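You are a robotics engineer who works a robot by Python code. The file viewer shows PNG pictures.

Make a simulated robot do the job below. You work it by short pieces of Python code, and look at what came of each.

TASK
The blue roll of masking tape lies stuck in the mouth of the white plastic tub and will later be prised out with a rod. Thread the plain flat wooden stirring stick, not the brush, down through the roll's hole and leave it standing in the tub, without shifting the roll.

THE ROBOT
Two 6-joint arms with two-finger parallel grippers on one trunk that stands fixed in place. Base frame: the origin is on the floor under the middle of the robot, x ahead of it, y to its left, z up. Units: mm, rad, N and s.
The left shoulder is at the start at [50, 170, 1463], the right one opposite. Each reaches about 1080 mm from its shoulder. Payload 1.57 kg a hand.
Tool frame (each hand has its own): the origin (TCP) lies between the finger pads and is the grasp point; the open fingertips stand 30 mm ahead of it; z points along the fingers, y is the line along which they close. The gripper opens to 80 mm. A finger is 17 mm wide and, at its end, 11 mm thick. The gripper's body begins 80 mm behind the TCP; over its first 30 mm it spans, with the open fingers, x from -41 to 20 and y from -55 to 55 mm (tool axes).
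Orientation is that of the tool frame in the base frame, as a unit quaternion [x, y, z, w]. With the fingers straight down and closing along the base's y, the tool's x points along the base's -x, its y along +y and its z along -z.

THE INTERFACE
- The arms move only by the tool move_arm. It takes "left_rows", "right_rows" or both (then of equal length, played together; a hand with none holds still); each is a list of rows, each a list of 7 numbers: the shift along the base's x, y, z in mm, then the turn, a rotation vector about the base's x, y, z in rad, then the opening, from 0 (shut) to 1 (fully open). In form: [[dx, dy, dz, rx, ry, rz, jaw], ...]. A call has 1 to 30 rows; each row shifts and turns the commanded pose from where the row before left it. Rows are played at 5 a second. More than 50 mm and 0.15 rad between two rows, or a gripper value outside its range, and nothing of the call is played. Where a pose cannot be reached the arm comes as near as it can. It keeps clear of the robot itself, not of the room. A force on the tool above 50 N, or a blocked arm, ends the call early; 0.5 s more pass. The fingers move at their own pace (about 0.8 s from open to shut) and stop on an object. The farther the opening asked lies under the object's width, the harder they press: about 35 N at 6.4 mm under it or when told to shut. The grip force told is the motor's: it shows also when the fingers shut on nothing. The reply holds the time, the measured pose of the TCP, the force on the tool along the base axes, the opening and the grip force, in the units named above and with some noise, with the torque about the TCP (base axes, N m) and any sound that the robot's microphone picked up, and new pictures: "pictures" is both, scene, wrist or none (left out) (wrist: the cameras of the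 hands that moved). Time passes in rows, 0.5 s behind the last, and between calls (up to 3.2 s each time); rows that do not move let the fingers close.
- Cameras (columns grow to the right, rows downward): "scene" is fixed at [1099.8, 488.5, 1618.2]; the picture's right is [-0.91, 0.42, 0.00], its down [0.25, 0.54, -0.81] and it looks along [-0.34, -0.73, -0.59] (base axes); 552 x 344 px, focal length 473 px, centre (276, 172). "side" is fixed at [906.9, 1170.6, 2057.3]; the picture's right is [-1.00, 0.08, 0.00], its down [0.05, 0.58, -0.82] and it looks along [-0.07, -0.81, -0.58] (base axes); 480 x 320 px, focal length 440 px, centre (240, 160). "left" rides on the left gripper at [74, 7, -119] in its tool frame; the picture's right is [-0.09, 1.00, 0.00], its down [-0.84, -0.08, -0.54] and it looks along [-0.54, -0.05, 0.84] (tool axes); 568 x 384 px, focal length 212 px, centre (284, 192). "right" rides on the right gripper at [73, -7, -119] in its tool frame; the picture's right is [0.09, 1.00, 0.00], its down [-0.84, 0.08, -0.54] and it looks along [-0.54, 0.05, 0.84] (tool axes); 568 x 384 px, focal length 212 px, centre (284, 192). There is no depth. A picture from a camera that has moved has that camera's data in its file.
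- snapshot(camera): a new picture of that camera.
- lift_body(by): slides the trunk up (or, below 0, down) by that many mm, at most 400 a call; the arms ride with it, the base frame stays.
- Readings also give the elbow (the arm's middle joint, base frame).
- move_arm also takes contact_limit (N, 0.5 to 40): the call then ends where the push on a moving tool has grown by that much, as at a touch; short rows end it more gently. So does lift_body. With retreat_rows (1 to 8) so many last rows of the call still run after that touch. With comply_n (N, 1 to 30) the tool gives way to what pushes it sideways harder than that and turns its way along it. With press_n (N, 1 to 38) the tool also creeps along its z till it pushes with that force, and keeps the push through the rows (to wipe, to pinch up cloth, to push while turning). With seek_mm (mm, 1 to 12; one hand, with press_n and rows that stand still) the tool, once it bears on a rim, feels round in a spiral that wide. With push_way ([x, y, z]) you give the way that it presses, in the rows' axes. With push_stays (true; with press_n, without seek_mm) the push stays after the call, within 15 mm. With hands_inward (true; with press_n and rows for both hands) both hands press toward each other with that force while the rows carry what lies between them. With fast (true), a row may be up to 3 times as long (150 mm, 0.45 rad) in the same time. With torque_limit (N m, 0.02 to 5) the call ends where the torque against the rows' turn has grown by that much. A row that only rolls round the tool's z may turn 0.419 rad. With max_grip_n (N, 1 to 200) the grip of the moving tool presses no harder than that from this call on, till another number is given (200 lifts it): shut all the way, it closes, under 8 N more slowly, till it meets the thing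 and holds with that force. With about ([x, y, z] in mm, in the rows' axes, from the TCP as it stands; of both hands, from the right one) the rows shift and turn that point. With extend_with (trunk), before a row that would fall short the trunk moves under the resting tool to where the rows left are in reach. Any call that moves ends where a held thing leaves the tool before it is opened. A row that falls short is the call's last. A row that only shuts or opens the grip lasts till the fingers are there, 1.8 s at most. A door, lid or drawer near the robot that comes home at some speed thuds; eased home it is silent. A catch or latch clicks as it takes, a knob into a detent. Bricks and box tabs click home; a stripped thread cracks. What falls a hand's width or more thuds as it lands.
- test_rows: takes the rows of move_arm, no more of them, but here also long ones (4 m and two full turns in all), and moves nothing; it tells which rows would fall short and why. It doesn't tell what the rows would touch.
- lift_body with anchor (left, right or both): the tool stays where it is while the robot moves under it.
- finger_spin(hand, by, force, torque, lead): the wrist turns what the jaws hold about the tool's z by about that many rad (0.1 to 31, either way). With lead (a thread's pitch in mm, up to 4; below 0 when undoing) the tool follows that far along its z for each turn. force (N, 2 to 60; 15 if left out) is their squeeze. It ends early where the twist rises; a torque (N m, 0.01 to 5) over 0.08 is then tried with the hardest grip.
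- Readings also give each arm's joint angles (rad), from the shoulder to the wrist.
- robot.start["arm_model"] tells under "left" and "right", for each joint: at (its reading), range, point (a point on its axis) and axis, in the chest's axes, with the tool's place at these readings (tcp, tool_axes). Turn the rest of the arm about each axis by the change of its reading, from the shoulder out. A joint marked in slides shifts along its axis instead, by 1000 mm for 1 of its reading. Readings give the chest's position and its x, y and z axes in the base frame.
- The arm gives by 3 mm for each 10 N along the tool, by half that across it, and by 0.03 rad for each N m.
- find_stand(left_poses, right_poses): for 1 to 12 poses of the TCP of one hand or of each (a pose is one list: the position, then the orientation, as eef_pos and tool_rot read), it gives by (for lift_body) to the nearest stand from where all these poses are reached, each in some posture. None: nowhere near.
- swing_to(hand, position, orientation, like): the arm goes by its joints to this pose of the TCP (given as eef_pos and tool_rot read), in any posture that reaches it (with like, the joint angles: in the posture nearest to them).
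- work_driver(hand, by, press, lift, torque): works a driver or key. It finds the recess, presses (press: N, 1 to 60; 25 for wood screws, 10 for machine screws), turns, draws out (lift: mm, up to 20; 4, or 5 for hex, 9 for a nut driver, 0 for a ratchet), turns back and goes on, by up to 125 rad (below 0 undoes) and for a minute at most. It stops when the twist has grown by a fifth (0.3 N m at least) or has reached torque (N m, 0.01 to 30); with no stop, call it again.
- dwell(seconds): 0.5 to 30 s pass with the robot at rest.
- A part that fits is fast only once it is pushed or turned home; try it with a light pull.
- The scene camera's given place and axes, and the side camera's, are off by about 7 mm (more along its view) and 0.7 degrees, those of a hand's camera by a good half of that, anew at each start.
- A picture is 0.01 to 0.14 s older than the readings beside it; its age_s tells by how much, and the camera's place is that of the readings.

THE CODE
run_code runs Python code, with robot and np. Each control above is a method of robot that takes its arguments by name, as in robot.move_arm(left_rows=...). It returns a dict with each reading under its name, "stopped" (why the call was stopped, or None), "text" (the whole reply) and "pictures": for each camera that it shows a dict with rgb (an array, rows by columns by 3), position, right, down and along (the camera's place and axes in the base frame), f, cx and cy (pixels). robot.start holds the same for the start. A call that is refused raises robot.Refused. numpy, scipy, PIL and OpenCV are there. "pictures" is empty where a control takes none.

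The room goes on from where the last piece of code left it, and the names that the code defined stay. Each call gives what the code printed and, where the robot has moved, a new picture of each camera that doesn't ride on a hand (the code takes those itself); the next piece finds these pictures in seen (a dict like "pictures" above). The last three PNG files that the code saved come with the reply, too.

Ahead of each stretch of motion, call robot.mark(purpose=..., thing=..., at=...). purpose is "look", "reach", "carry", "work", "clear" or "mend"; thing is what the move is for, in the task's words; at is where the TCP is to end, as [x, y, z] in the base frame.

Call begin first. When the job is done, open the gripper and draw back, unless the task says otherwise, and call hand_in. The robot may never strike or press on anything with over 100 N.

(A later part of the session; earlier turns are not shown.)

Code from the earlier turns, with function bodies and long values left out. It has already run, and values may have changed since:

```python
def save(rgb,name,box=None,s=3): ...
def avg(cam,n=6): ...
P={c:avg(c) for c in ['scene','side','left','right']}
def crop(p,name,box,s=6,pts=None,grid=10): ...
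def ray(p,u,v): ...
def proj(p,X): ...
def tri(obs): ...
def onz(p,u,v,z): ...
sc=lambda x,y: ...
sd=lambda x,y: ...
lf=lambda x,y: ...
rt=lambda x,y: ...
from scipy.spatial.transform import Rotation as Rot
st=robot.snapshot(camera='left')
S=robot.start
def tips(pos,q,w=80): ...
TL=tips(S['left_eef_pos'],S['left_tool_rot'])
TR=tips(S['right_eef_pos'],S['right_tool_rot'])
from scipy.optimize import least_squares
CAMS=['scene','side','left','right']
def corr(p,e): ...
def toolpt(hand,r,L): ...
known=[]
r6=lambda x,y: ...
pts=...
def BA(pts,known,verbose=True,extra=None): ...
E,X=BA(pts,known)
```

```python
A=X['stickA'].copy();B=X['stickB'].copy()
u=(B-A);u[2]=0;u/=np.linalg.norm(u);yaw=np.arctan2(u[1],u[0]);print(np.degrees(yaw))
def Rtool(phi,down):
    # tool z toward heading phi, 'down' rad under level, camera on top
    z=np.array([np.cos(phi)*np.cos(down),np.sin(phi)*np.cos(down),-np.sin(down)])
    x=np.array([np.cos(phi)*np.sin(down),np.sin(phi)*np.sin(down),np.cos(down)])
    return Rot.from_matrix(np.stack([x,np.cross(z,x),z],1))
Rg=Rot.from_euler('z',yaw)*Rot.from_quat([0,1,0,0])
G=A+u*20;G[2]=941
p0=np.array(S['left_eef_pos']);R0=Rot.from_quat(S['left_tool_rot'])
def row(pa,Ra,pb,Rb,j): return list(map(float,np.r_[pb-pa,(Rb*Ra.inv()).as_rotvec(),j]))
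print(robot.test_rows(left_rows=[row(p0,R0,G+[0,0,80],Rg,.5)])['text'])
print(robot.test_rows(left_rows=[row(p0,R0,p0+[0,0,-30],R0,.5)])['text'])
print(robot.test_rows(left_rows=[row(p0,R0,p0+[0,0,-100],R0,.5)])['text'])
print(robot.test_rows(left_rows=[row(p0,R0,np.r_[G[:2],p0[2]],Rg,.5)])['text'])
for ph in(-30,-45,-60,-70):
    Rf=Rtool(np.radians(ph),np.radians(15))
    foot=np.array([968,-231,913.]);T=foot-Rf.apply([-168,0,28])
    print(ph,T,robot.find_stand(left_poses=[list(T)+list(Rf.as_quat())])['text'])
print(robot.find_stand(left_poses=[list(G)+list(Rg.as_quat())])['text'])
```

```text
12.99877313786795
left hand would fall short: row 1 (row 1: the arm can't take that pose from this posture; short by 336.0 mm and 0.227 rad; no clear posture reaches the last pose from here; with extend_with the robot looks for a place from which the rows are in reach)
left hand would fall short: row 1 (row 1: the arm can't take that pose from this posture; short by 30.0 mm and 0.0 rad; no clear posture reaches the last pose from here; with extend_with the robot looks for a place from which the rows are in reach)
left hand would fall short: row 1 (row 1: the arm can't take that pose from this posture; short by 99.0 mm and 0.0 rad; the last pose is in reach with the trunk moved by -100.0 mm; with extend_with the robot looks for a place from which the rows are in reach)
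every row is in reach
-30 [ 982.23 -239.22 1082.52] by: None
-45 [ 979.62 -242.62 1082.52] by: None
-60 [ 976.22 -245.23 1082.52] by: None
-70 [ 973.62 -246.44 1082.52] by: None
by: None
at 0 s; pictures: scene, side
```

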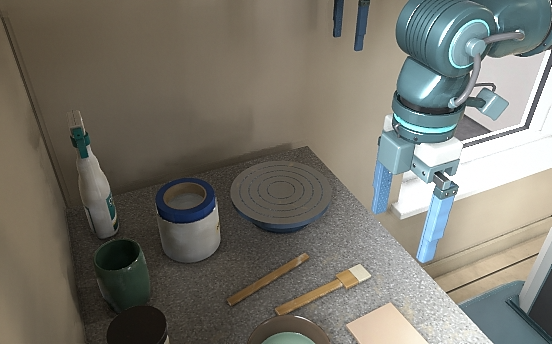

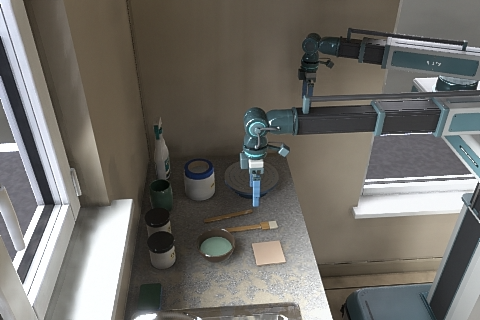

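```python
Q={c:corr(P[c],E[c]) for c in CAMS}
def T(*o): 
    x,e=tri([(Q[c],u,v) for c,u,v in o]);return x,np.abs(e).max().round(1)
print('sill',T(('scene',391,205),('side',352,209)))
print('bottle top',T(('scene',75,113),('side',158,119),('left',20,335)))
print('cup rim',T(('scene',118,254),('side',159.8,185.3)))
print('edge',onz(Q['right'],629/2.5,308/2.5,910),onz(Q['right'],1400/2.5,378/2.5,910))
print('turn rim',[np.linalg.norm(onz(Q['scene'],140+x/6,160+y/6,967.5)[:2]-X['turn'][:2]) for x,y in[(543,195),(1150,190),(846,384)]])
print('stick corners',[onz(Q['scene'],140+x/6,160+y/6,915.6) for x,y in[(991,557),(1016,580),(523,839),(546,864)]])
# rim points of the hole and of the roll's top
inner={'scene':[sc(*a)[1:] for a in[(143,228),(160,270),(205,292),(250,296),(310,286),(365,257),(392,208),(375,168),(335,143),(290,138),(230,145),(175,178)]],
'left':[lf(*a)[1:] for a in[(121,945),(140,912),(185,901),(250,916),(310,962),(343,1020),(325,1049),(280,1056),(220,1043),(150,997)]],
'side':[sd(*a)[1:] for a in[(388,218),(410,250),(462,261),(520,246),(548,210),(525,176),(475,166),(420,180)]]}
def circ(x,n=720):
    R=Rot.from_rotvec([x[3],x[4],0]);t=np.linspace(0,2*np.pi,n)
    return x[:3]+R.apply(np.stack([np.cos(t),np.sin(t),0*t],1)*x[5])
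def fitc(obs,x0):
    def res(x):
        C=circ(x,3000);r=[]
        for p,pp in obs:
            uv=proj(p,C)
            for a in pp: r.append(np.min(np.linalg.norm(uv-a,axis=1)))
        return r
    s=least_squares(res,x0,diff_step=None,x_scale=[1,1,1,.02,.02,1],method='lm');return s.x,np.abs(s.fun).max()
hx,er=fitc([(Q[c],inner[c]) for c in inner],np.array([968,-231,1033,0.01,0.01,38]));print(hx,np.degrees(hx[3:5]),er)
C=circ(hx,40)
crop(P['scene'],'a.png',(140,160,240,280),8,pts=proj(Q['scene'],C))
crop(P['left'],'b.png',(50,160,170,260),8,pts=proj(Q['left'],C))
crop(P['side'],'c.png',(130,100,480,320),4,pts=proj(Q['side'],C))
```

```text
sill (array([ 201.7 , -500.99,  520.19]), np.float64(0.9))
bottle top (array([1121.7 , -382.98, 1166.55]), np.float64(6.7))
cup rim (array([1112.07, -129.61, 1031.94]), np.float64(0.5))
edge [ 577.2  -447.28  910.  ] [578.25 232.81 910.  ]
turn rim [np.float64(110.0080516942287), np.float64(109.78244178590732), np.float64(109.46244249800168)]
stick corners [array([771.39, -97.75, 915.6 ]), array([768.74, -84.98, 915.6 ]), array([953.72, -54.45, 915.6 ]), array([950.67, -42.84, 915.6 ])]
[ 968.39 -227.91 1035.73    0.02    0.     40.4 ] [1.41 0.24] 0.7392349225274957
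at 0 s; pictures: a.png, b.png, c.png
```

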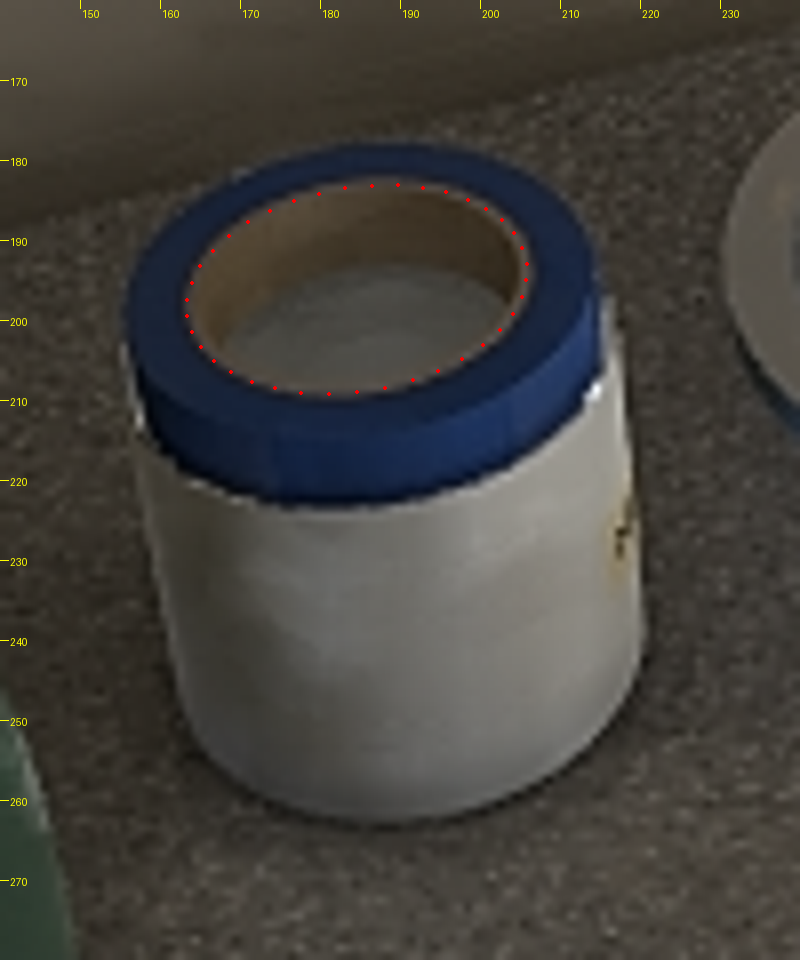

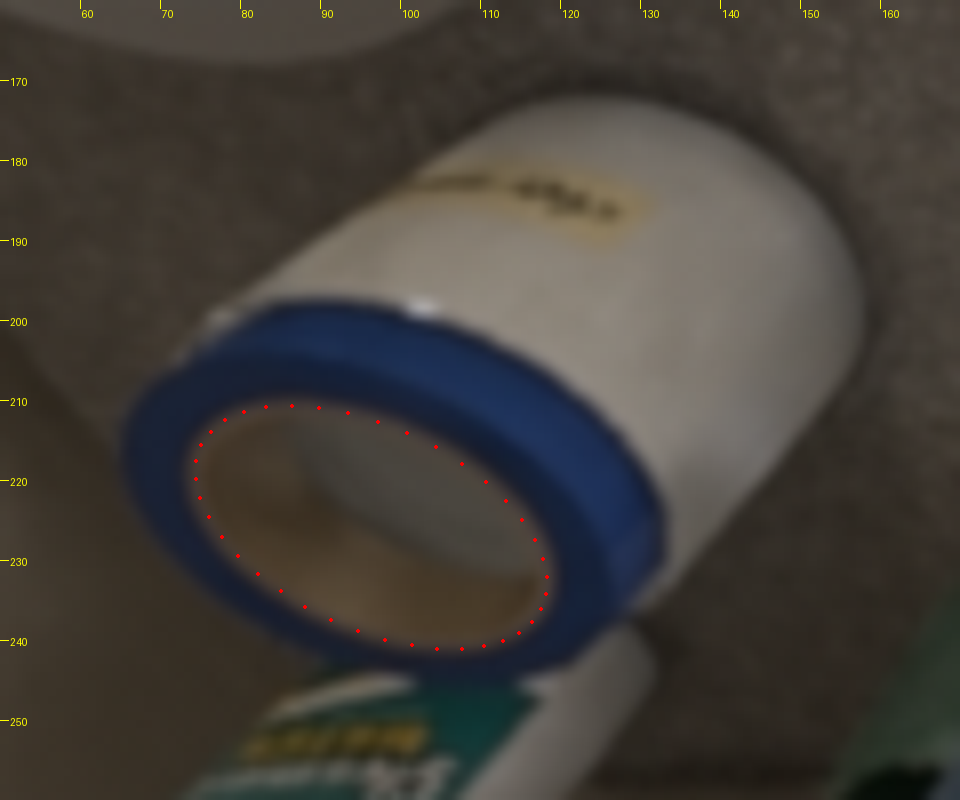

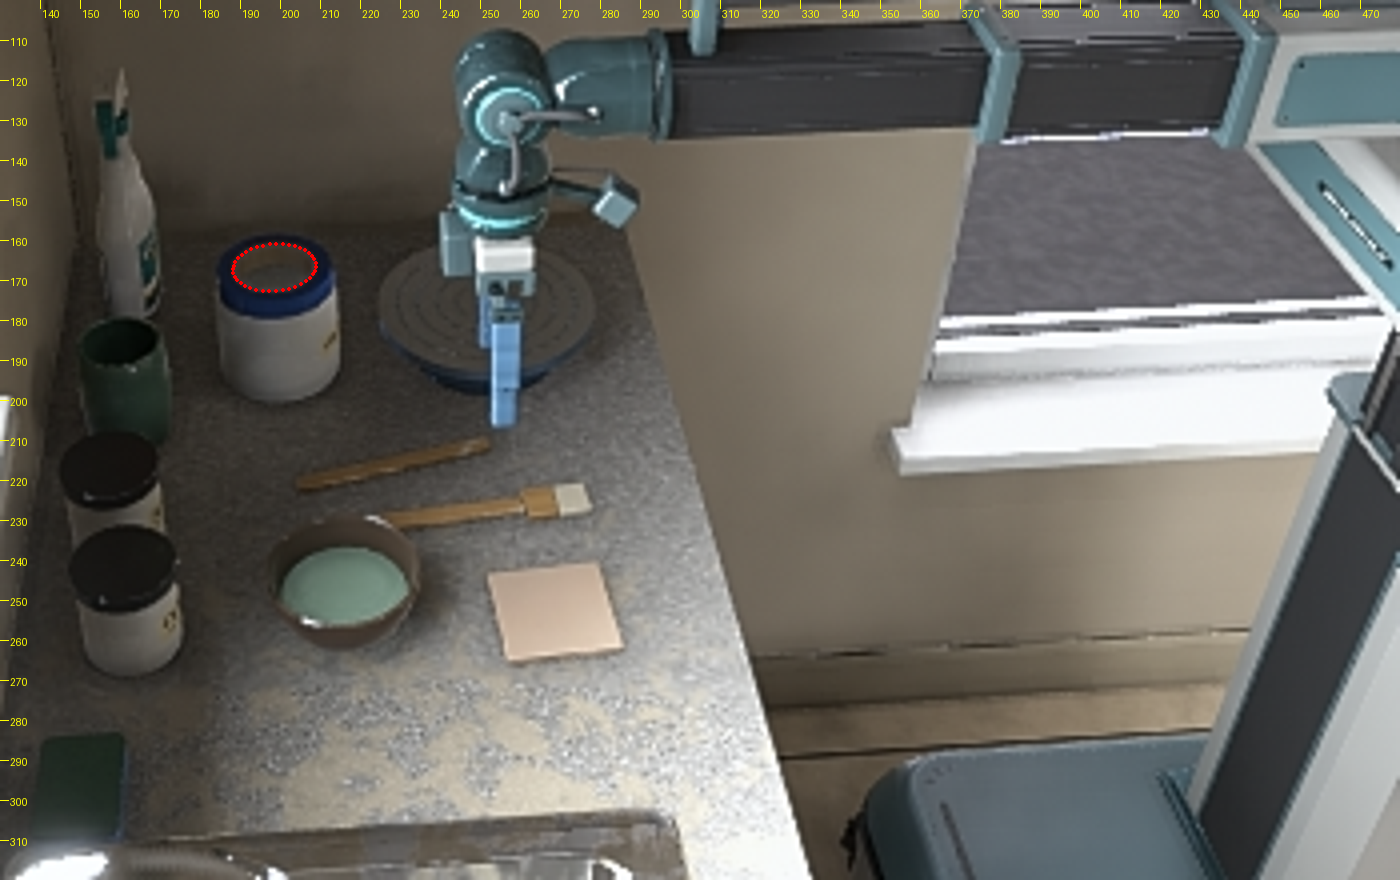

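```python
SH=np.array([50.,170.5]);D0=Rot.from_quat([0,1,0,0])
def fkR(q0,a,b,c): return Rot.from_euler('z',q0)*Rot.from_euler('x',-a)*Rot.from_euler('y',-(b+np.pi/2))*Rot.from_euler('z',c)*D0
def ik(Tp,R,seed=(0,-1.57,0)):
    W=Tp-R.apply([0,0,220]);d=W[:2]-SH;q0=np.arctan2(d[1],d[0])
    s=least_squares(lambda x:(fkR(q0,*x)*R.inv()).as_rotvec(),seed,bounds=([-2.86,-2,-3],[2.86,-.05,3]))
    return np.r_[q0,np.linalg.norm(d),s.x],W[2],s.cost
def fk(q,wz):
    R=fkR(q[0],*q[2:]);W=np.r_[SH+q[1]*np.array([np.cos(q[0]),np.sin(q[0])]),wz]
    return W+R.apply([0,0,220]),R
qg,wg,_=ik(G,Rg);print(qg,wg)
H=hx[:3].copy()
for ph in(-40,-50,-60,-65):
    Rf=Rtool(np.radians(ph),np.radians(15))
    foot=np.array([H[0],H[1],913.]);Tf=foot-Rf.apply([-168,0,28])
    qf,wf,c=ik(Tf,Rf,(1,-1,1.5));print(ph,Tf,qf,wf,c,(Rf*Rg.inv()).magnitude())
Rf=Rtool(np.radians(-60),np.radians(15));Tf=foot-Rf.apply([-168,0,28]);qf,wf,c=ik(Tf,Rf,(1,-1,1.5))
for t in np.linspace(0,1,11):
    Tp,R=fk(qg+(qf-qg)*t,wg+160);print(round(t,1),Tp,Tp+R.apply([-168,0,28]))
```

```text
[ -0.33 782.4    0.    -1.57   0.56] 1161.0
-40 [ 980.98 -238.47 1082.52] [ -0.34 815.06   0.92  -0.44   2.18] 1139.4626620019885 3.170940616181559e-28 2.4179356682446986
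-50 [ 978.96 -240.5  1082.52] [ -0.3  830.33   1.11  -0.62   1.96] 1139.4626620019885 1.7638083001641557e-24 2.286764843525288
-60 [ 976.61 -242.14 1082.52] [ -0.27 851.62   1.21  -0.81   1.83] 1139.4626620019885 2.605052001412944e-18 2.158708439467192
-65 [ 975.34 -242.8  1082.52] [ -0.26 864.19   1.24  -0.9    1.78] 1139.4626620019885 4.5393043558782314e-21 2.096087865007578
0.0 [ 789.08  -86.24 1101.  ] [ 952.78  -48.45 1073.  ]
0.1 [ 804.56 -114.2  1103.23] [ 962.51  -58.38 1072.48]
0.2 [ 820.6  -141.15 1109.83] [ 969.47  -68.23 1070.75]
0.3 [ 837.33 -166.28 1120.57] [ 973.8   -79.02 1067.95]
0.4 [ 854.85 -188.86 1135.04] [ 975.74  -91.73 1064.6 ]
0.5 [ 873.23 -208.21 1152.72] [ 975.68 -107.19 1061.59]
0.6 [ 892.47 -223.79 1172.96] [ 974.18 -125.88 1060.06]
0.7 [ 912.55 -235.17 1195.03] [ 971.89 -147.92 1061.34]
0.8 [ 933.36 -242.07 1218.13] [ 969.59 -172.92 1066.76]
0.9 [ 954.77 -244.39 1241.41] [ 968.14 -200.02 1077.52]
1.0 [ 976.61 -242.14 1264.06] [ 968.39 -227.91 1094.54]
at 0 s; pictures: none, as the robot has not moved
```

```python
def ease(n,a=.3):
    t=(np.arange(n)+.5)/n;v=np.minimum(1,np.minimum(t,1-t)/a)+.05;s=np.cumsum(v);return s/s[-1]
def brief(r,h='left'):
    print(r['stopped'],r['time_s'],r[h+'_eef_pos'],r[h+'_tool_rot'],'F',r[h+'_contact_force'],'M',r[h+'_moment'],'w',r[h+'_width'],r[h+'_finger_force'],r[h+'_joint angles'],r['chest position'],'R',r['right_eef_pos'],r['right_contact_force'])
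G=A+u*20;G[2]=941
tgt=np.r_[G[:2],p0[2]];rv=(Rg*R0.inv()).as_rotvec();rv[:2]=0
s=np.r_[0,ease(9)]
rows=[list(map(float,np.r_[(tgt-p0)*(b-a),rv*(b-a),1-.58*b])) for a,b in zip(s[:-1],s[1:])]
print(robot.test_rows(left_rows=rows)['text'])
robot.mark(purpose='reach',thing='wooden stirring stick',at=[float(v) for v in G])
r1=robot.move_arm(left_rows=rows,pictures='wrist');brief(r1)
V1=dict(r1['pictures']['left']);V1['cam']='left'
r2=robot.lift_body(by=float(985-r1['left_eef_pos'][2]));brief(r2);print(r2['text'])
V2=avg('left');V2['cam']='left'
def stickpts(z=915.6):
    n=np.array([-u[1],u[0],0]);return np.array([np.r_[(A+u*t+n*w)[:2],z] for t in np.linspace(0,187.6,8) for w in(-6.3,6.3)])
crop(V1,'a.png',(150,80,420,300),5,pts=proj(corr(V1,E['left']),np.vstack([stickpts(),C])))
crop(V2,'b.png',(150,80,420,300),5,pts=proj(corr(V2,E['left']),np.vstack([stickpts(),C])))
```

```text
every row is in reach
None 3.0 [788.8, -86.5, 1240.9] [-0.113, 0.994, -0.001, 0.001] F [0.1, -0.1, 0.2] M [0.03, 0.01, 0.04] w 33.9 0.1 [-0.333, 0.0, 0.166, 0.213, 0.0, -1.567, 0.562] [2.1, -1.7, 1462.0] R [525.5, -385.4, 1240.8] [-0.1, 0.3, -1.0]
None 6.5 [787.9, -88.2, 986.0] [-0.113, 0.994, -0.001, 0.001] F [0.1, -0.1, -0.4] M [0.02, 0.0, 0.02] w 33.9 0.0 [-0.335, 0.0, 0.166, 0.213, 0.0, -1.567, 0.562] [0.8, -0.9, 1206.1] R [525.2, -386.2, 986.8] [0.0, -0.9, -1.0]
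time_s: 6.5
left_eef_pos: [787.9, -88.2, 986.0]
left_tool_rot: [-0.113, 0.994, -0.001, 0.001]
left_contact_force: [0.1, -0.1, -0.4]
left_moment: [0.02, 0.0, 0.02]
left_width: 33.9
left_finger_force: 0.0
left_joint angles: [-0.335, 0.0, 0.166, 0.213, 0.0, -1.567, 0.562]
left_elbow: [690.6, -51.0, 1208.5]
right_eef_pos: [525.2, -386.2, 986.8]
right_tool_rot: [0.0, 1.0, 0.001, -0.001]
right_contact_force: [0.0, -0.9, -1.0]
right_moment: [-0.01, -0.01, -0.01]
right_width: 80.1
right_finger_force: 0.0
right_joint angles: [0.428, 0.0, 0.063, 0.059, 0.0, -1.571, -0.428]
right_elbow: [433.8, -345.6, 1210.2]
trunk travel left (down, up): [-712.0, 258.0]
chest position: [0.8, -0.9, 1206.1]
chest axes: [[1.0, 0.0, -0.0014], [0.0, 1.0, 0.0007], [0.0014, -0.0007, 1.0]]
at 6 s; pictures: scene, side, a.png, b.png
```

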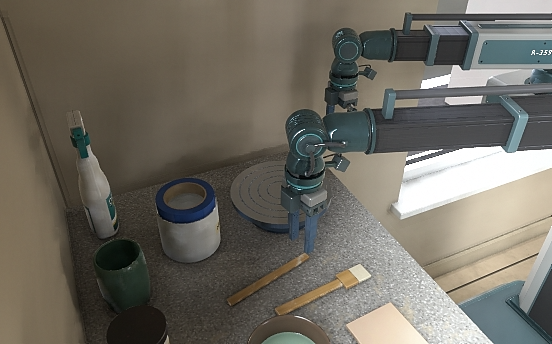

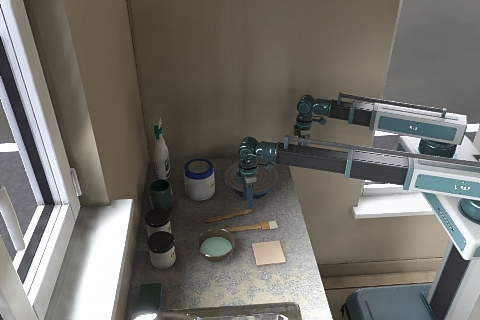

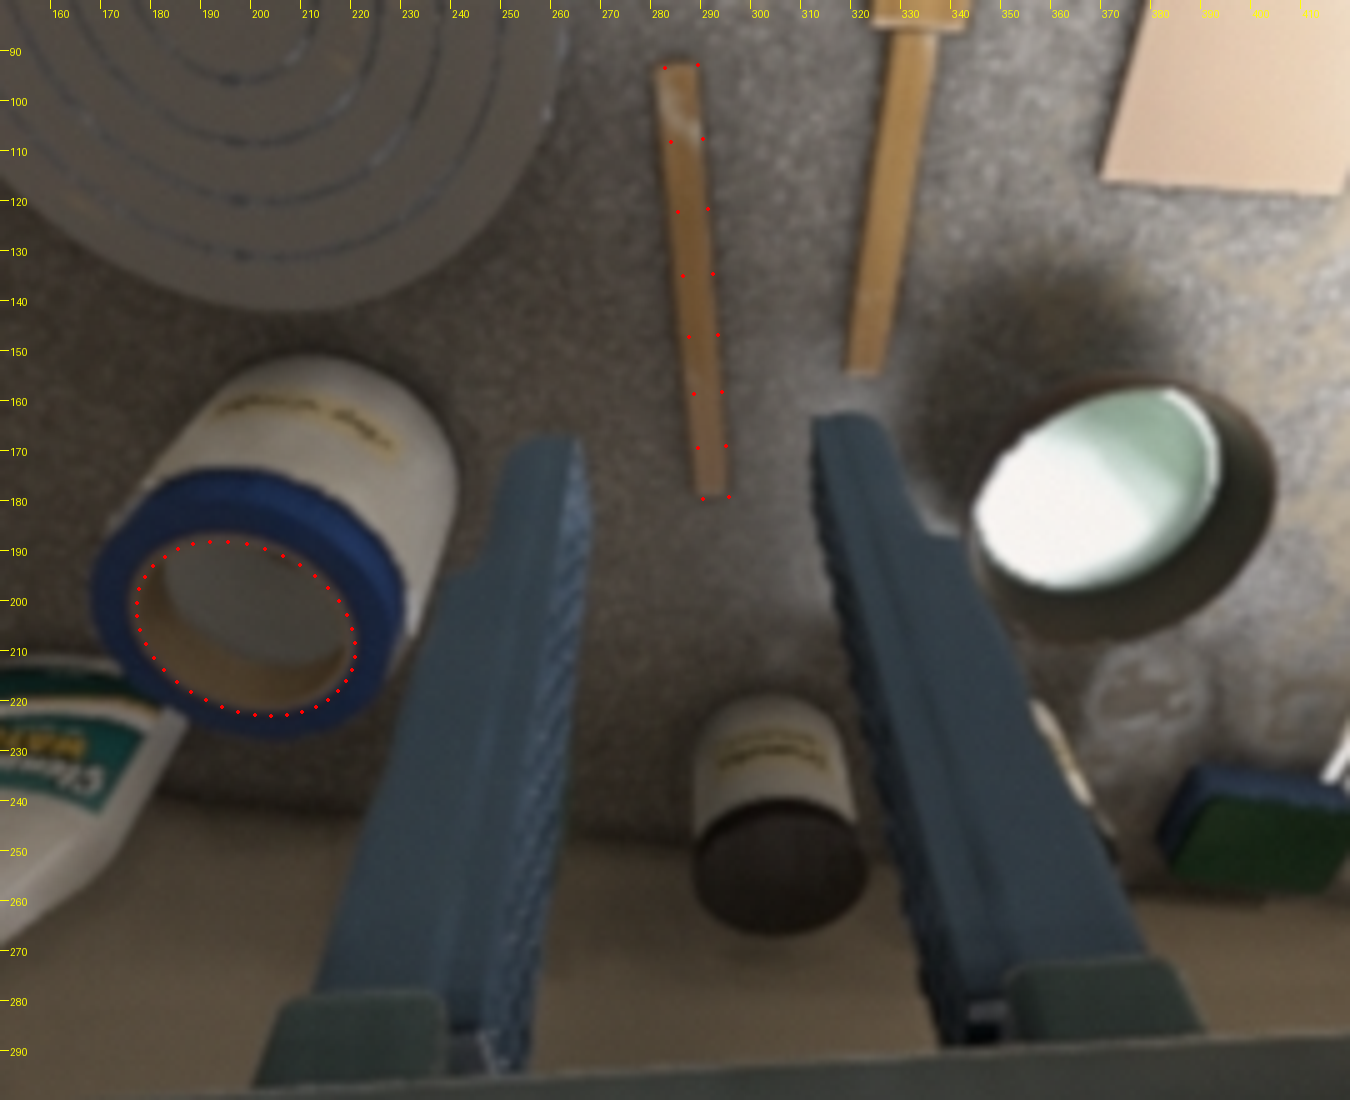

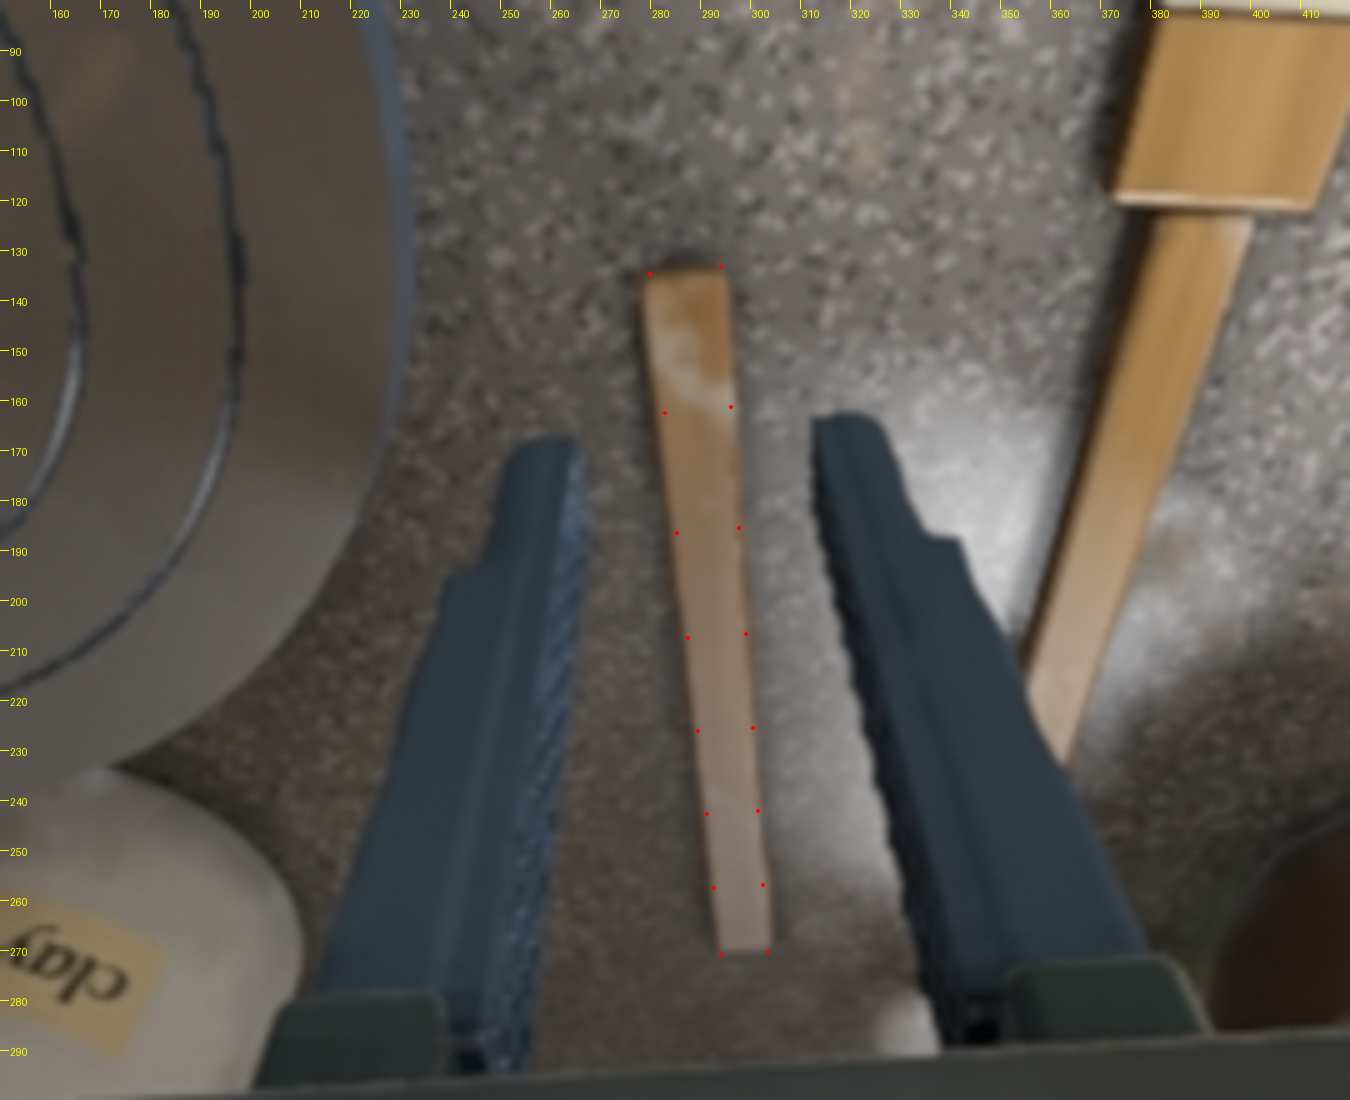

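```python
import cv2
def ortho(p,z,xs,ys):
    XX,YY=np.meshgrid(xs,ys);uv=proj(p,np.stack([XX,YY,XX*0+z],-1))
    g=np.asarray(p['rgb'],np.float32).mean(2)
    return cv2.remap(g,uv[...,0].astype(np.float32)-.5,uv[...,1].astype(np.float32)-.5,cv2.INTER_CUBIC)
def bp(a): return cv2.GaussianBlur(a,(0,0),1.5)-cv2.GaussianBlur(a,(0,0),6)
v1=corr(V1,E['left']);v2=corr(V2,E['left'])
xs=np.arange(640,765,1.);ys=np.arange(-125,-55,1.)
for nm,pa,pb in[('v1v2',v1,v2),('l0v2',Q['left'],v2)]:
  out=[]
  for z in np.arange(900,922,2.):
    a=bp(ortho(pa,z,xs,ys));b=bp(ortho(pb,z,xs,ys))
    wm=np.eye(2,3,dtype=np.float32)
    try:
        cc,wm=cv2.findTransformECC(a,b,wm,cv2.MOTION_TRANSLATION,(3,100,1e-5),None,1)
        out.append([z,cc*100,wm[0,2],wm[1,2]])
    except Exception as e: pass
  print(nm);print(np.array(out))
a5=lambda p,x,y:(p,150+x/5,80+y/5)
pts2=dict(pts);pts2['stickA']=pts['stickA']+[a5(V1,675,65),a5(V2,685,270)];pts2['stickB']=pts['stickB']+[a5(V1,711,495),a5(V2,745,951)]
pts2['brushend']=pts['brushend']+[a5(V1,862,375)];pts2['tile1']=pts['tile1']+[a5(V1,1101,180)]
E2,X2=BA(pts2,known)
sc2=avg('scene',10)
crop(sc2,'a.png',(215,225,335,325),12)
save(V2['rgb'],'b.png',s=2.5)
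```

```text
v1v2
[[902.    10.23 -13.77  17.11]]
l0v2
[]
cost 21.695239745007132 [ 7.82 29.29 10.68]
scene [-6.37  3.11  3.62] [-0.33 -0.17  0.13]
side [-1.84 -0.59  1.27] [-0.18 -0.47  0.07]
left [-4.67 -4.6   1.47] [ 0.36 -0.02  0.14]
right [ 5.23 -1.28  6.62] [-0.05 -0.47  0.11]
stickA [769.91 -90.9  914.13] [0.68 0.6  1.58] [[0.3, 0.1], [0.0, 0.0], [-0.5, 0.2], [-0.1, 0.1], [0.7, 0.1], [-0.2, 0.0]]
stickB [953.6  -48.57 914.22] [1.21 0.84 1.58] [[0.1, 0.2], [0.2, -0.0], [-0.2, 0.1], [0.5, 0.4], [-0.3, -0.3]]
hole [ 968.91 -232.74 1031.25] [1.98 4.6  4.2 ] [[-0.0, 0.1], [0.2, 0.2], [-0.1, 0.1]]
brush1 [687.98 -25.74 914.24] [0.98 1.12 1.76] [[-0.2, -0.2], [-0.1, -0.0], [0.3, -0.2], [-0.0, -0.0]]
brush2 [685.05   8.87 914.23] [0.98 1.11 1.76] [[0.2, 0.3], [-0.3, 0.2], [-0.5, 0.1], [0.2, 0.0]]
brushend [883.9    7.99 915.05] [1.13 1.05 1.97] [[-0.1, 0.1], [-0.2, -0.5], [-0.3, 0.2], [0.3, 0.3]]
tile1 [788.59  83.72 915.71] [1.   1.01 1.76] [[-0.2, -0.1], [0.1, 0.1], [0.1, -0.4], [-0.7, 0.3], [0.4, 0.0]]
tile2 [690.11  76.66 915.57] [1.   1.07 1.78] [[-0.3, -0.1], [0.1, -0.3], [0.0, -0.0], [0.5, 0.0]]
tile3 [683.28 175.22 915.67] [1.09 1.15 1.81] [[-0.1, 0.1], [-0.1, -0.0], [0.1, 0.1]]
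tile4 [781.95 182.94 915.84] [1.19 1.2  1.81] [[0.0, 0.2], [0.1, 0.1], [-0.2, -0.4]]
turn [ 756.41 -243.31  965.98] [1.6  2.2  2.67] [[0.2, 0.1], [-0.2, 0.6], [0.2, -0.6]]
corner [ 578.56 -448.89  906.01] [2.3  2.65 4.41] [[0.6, 0.2], [-0.3, 0.4]]
at 6 s; pictures: a.png, b.png
```

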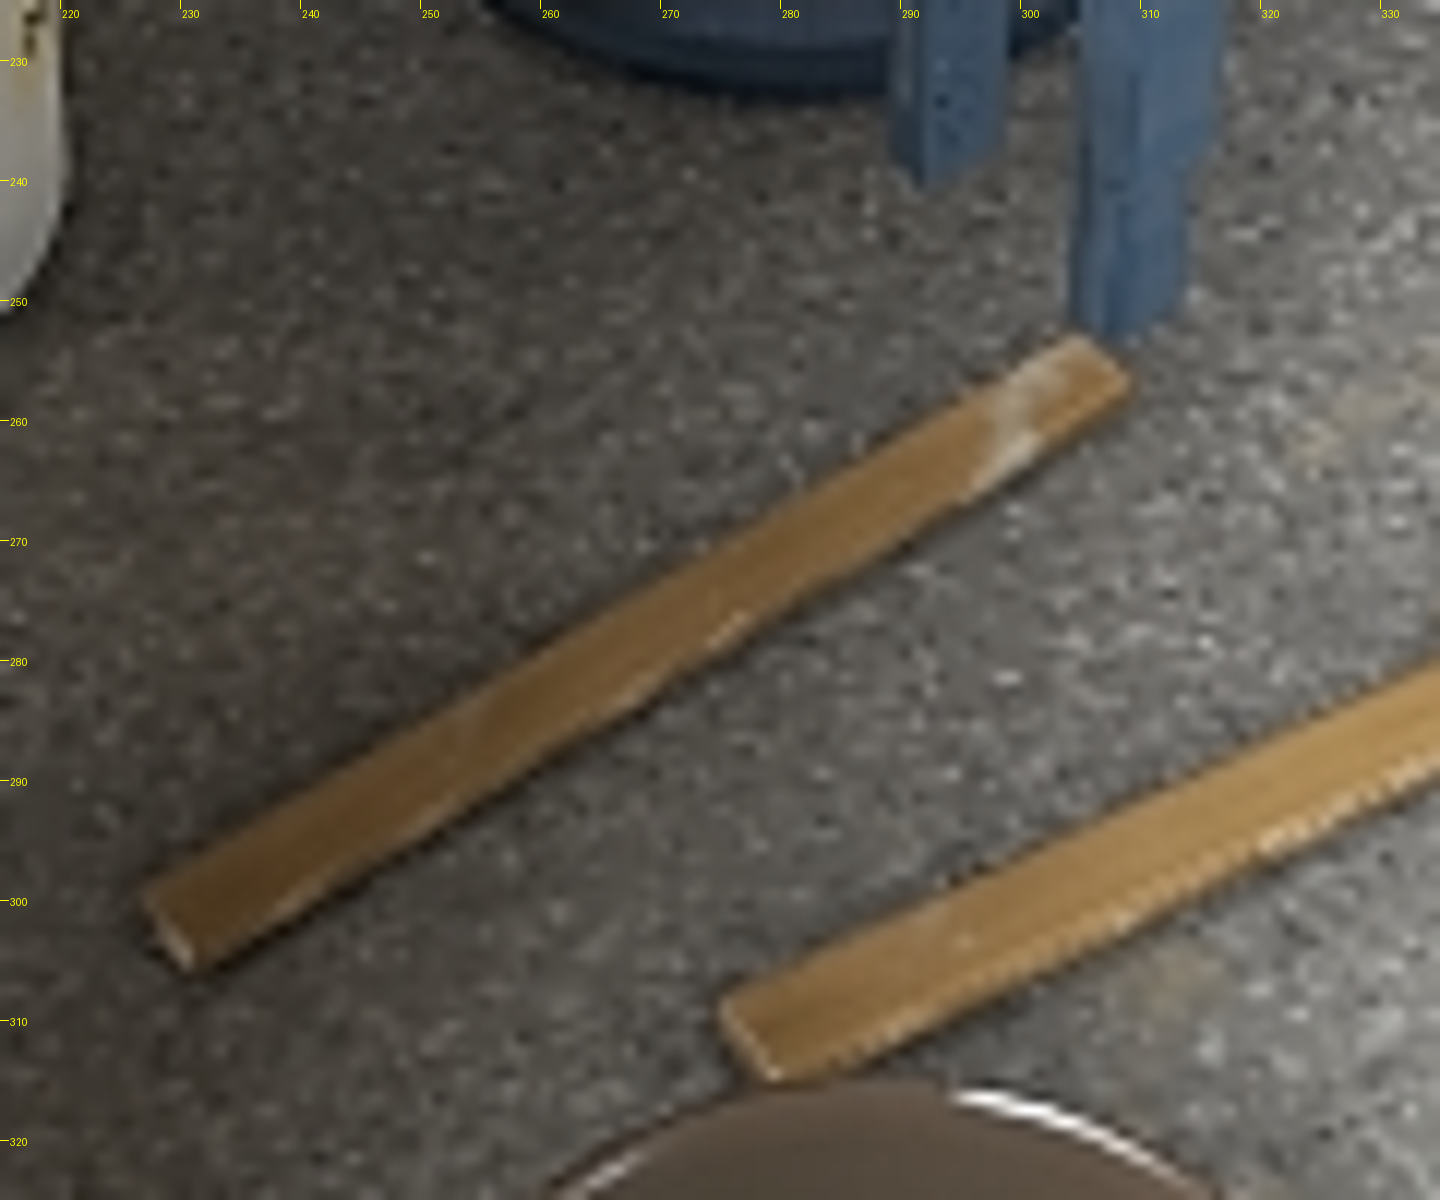

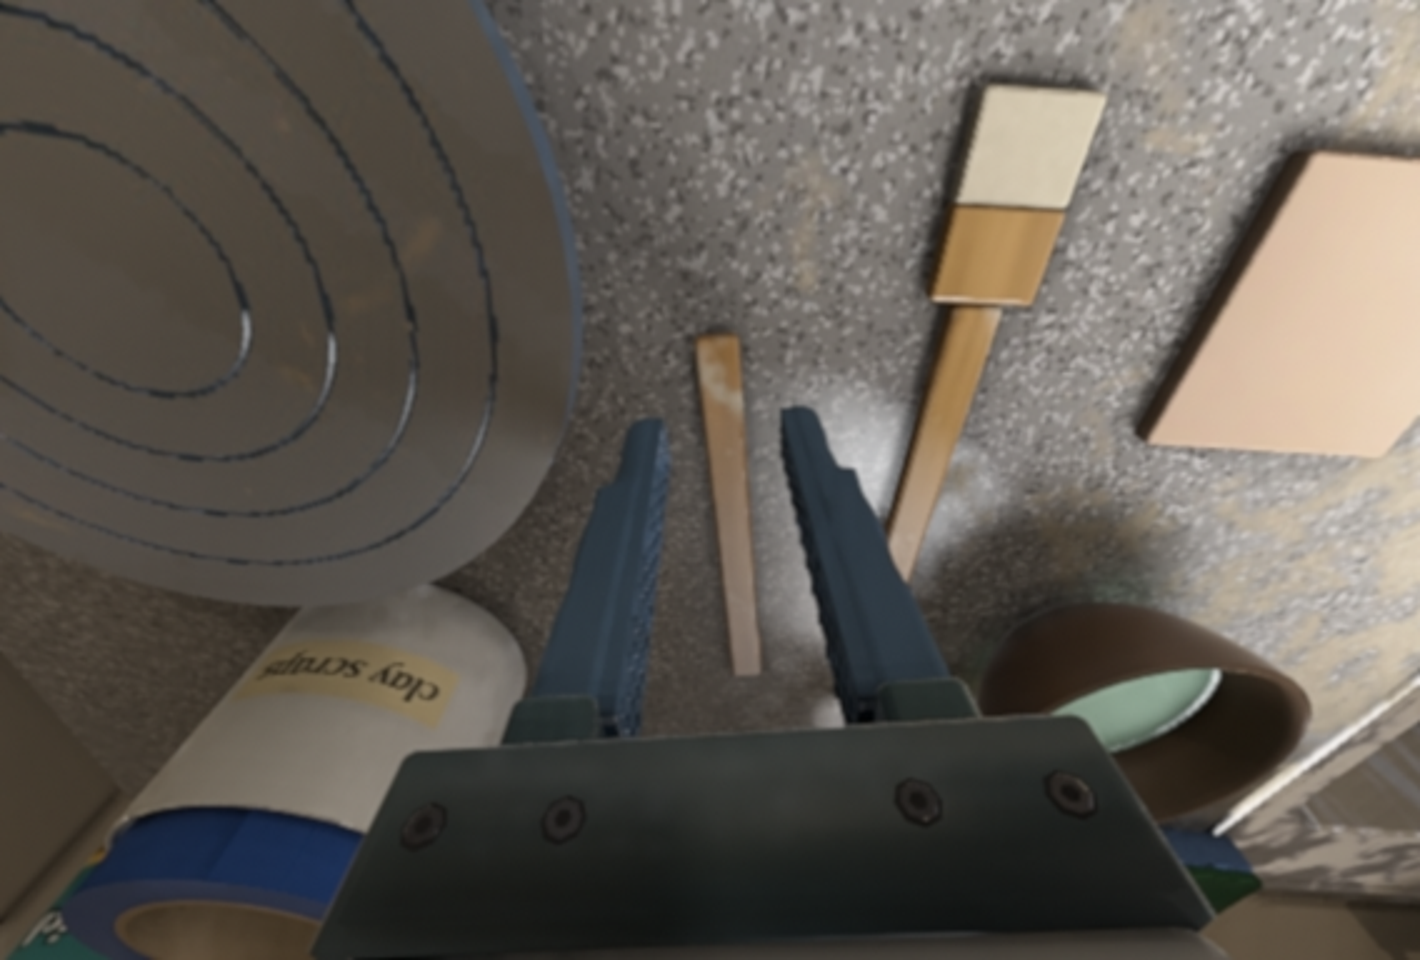

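```python
r3=robot.lift_body(by=-47.5,contact_limit=2.5);brief(r3);print(r3['text'])
V3=avg('left');V3['cam']='left'
crop(V3,'a.png',(200,110,400,300),6)
crop(avg('scene'),'b.png',(255,225,335,295),12)
```

```text
the force on the tool changed by as much as was asked; the commanded pose is now the measured one 10.0 [787.9, -86.9, 940.6] [-0.113, 0.994, -0.001, 0.001] F [-0.2, -0.3, 0.6] M [0.0, -0.02, 0.0] w 33.9 0.1 [-0.333, 0.0, 0.168, 0.213, 0.0, -1.569, 0.56] [1.0, -0.3, 1161.0] R [524.2, -386.1, 940.3] [-0.6, 0.1, 1.2]
time_s: 10.0
left_eef_pos: [787.9, -86.9, 940.6]
left_tool_rot: [-0.113, 0.994, -0.001, 0.001]
left_contact_force: [-0.2, -0.3, 0.6]
left_moment: [0.0, -0.02, 0.0]
left_width: 33.9
left_finger_force: 0.1
left_joint angles: [-0.333, 0.0, 0.168, 0.213, 0.0, -1.569, 0.56]
left_elbow: [691.5, -51.9, 1161.5]
right_eef_pos: [524.2, -386.1, 940.3]
right_tool_rot: [0.0, 1.0, 0.001, -0.001]
right_contact_force: [-0.6, 0.1, 1.2]
right_moment: [0.03, 0.01, 0.01]
right_width: 80.1
right_finger_force: 0.2
right_joint angles: [0.428, 0.0, 0.061, 0.058, 0.0, -1.573, -0.428]
right_elbow: [430.8, -345.3, 1161.2]
trunk travel left (down, up): [-667.0, 303.0]
chest position: [1.0, -0.3, 1161.0]
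chest axes: [[1.0, 0.0, -0.0014], [0.0, 1.0, 0.0007], [0.0014, -0.0007, 1.0]]
stopped: the force on the tool changed by as much as was asked; the commanded pose is now the measured one
at 10 s; pictures: scene, side, a.png, b.png
```

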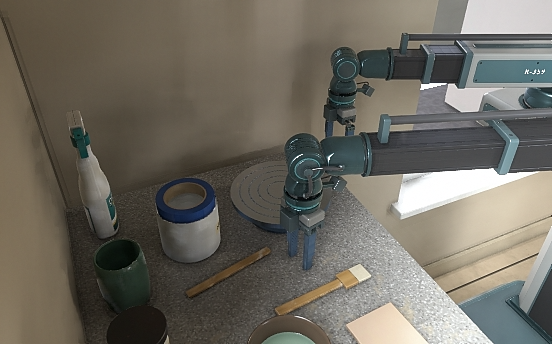

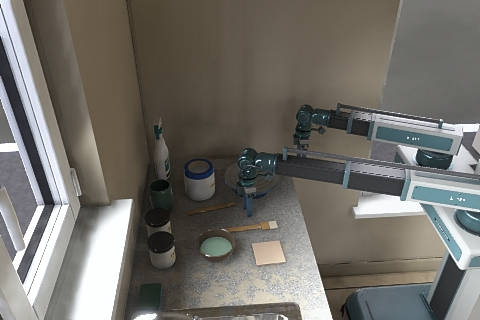

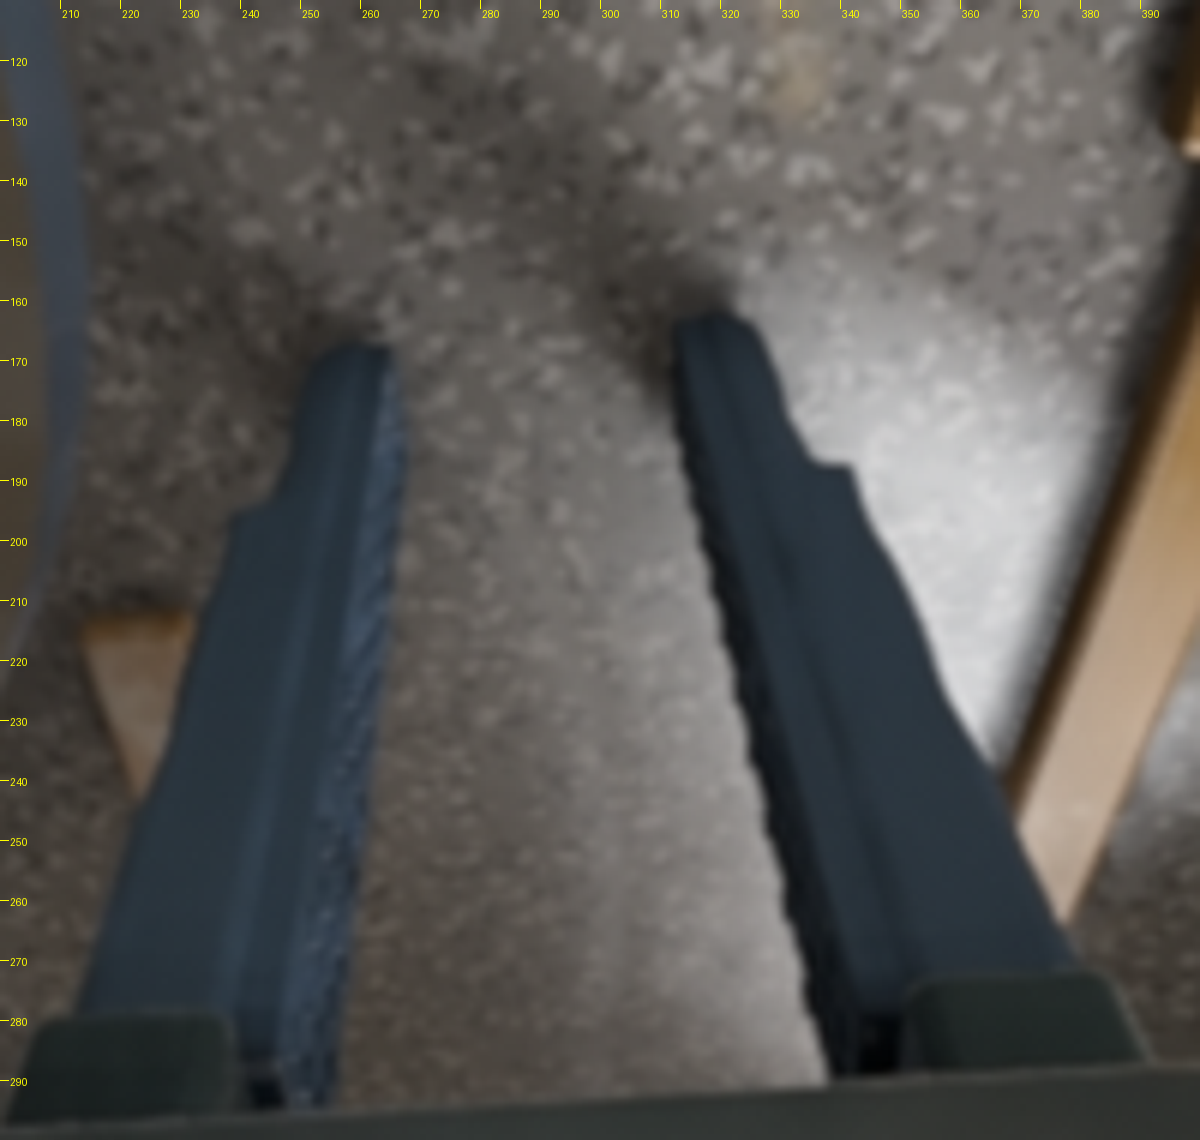

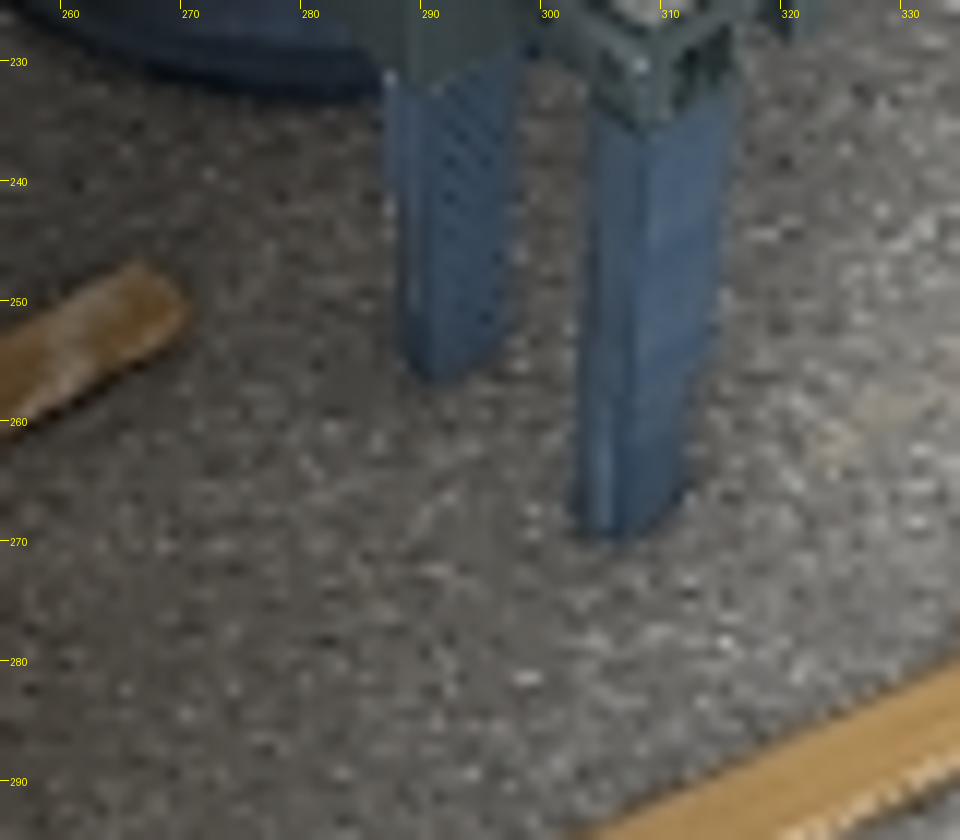

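```python
P3={c:avg(c) for c in ['scene','side','left','right']}
for c in P3:P3[c]['cam']=c
crop(P3['scene'],'a.png',(140,160,390,330),6)
crop(P3['side'],'b.png',(140,140,300,280),8)
save(P3['left']['rgb'],'c.png',s=2.5)
```

```text
at 10 s; pictures: a.png, b.png, c.png
```

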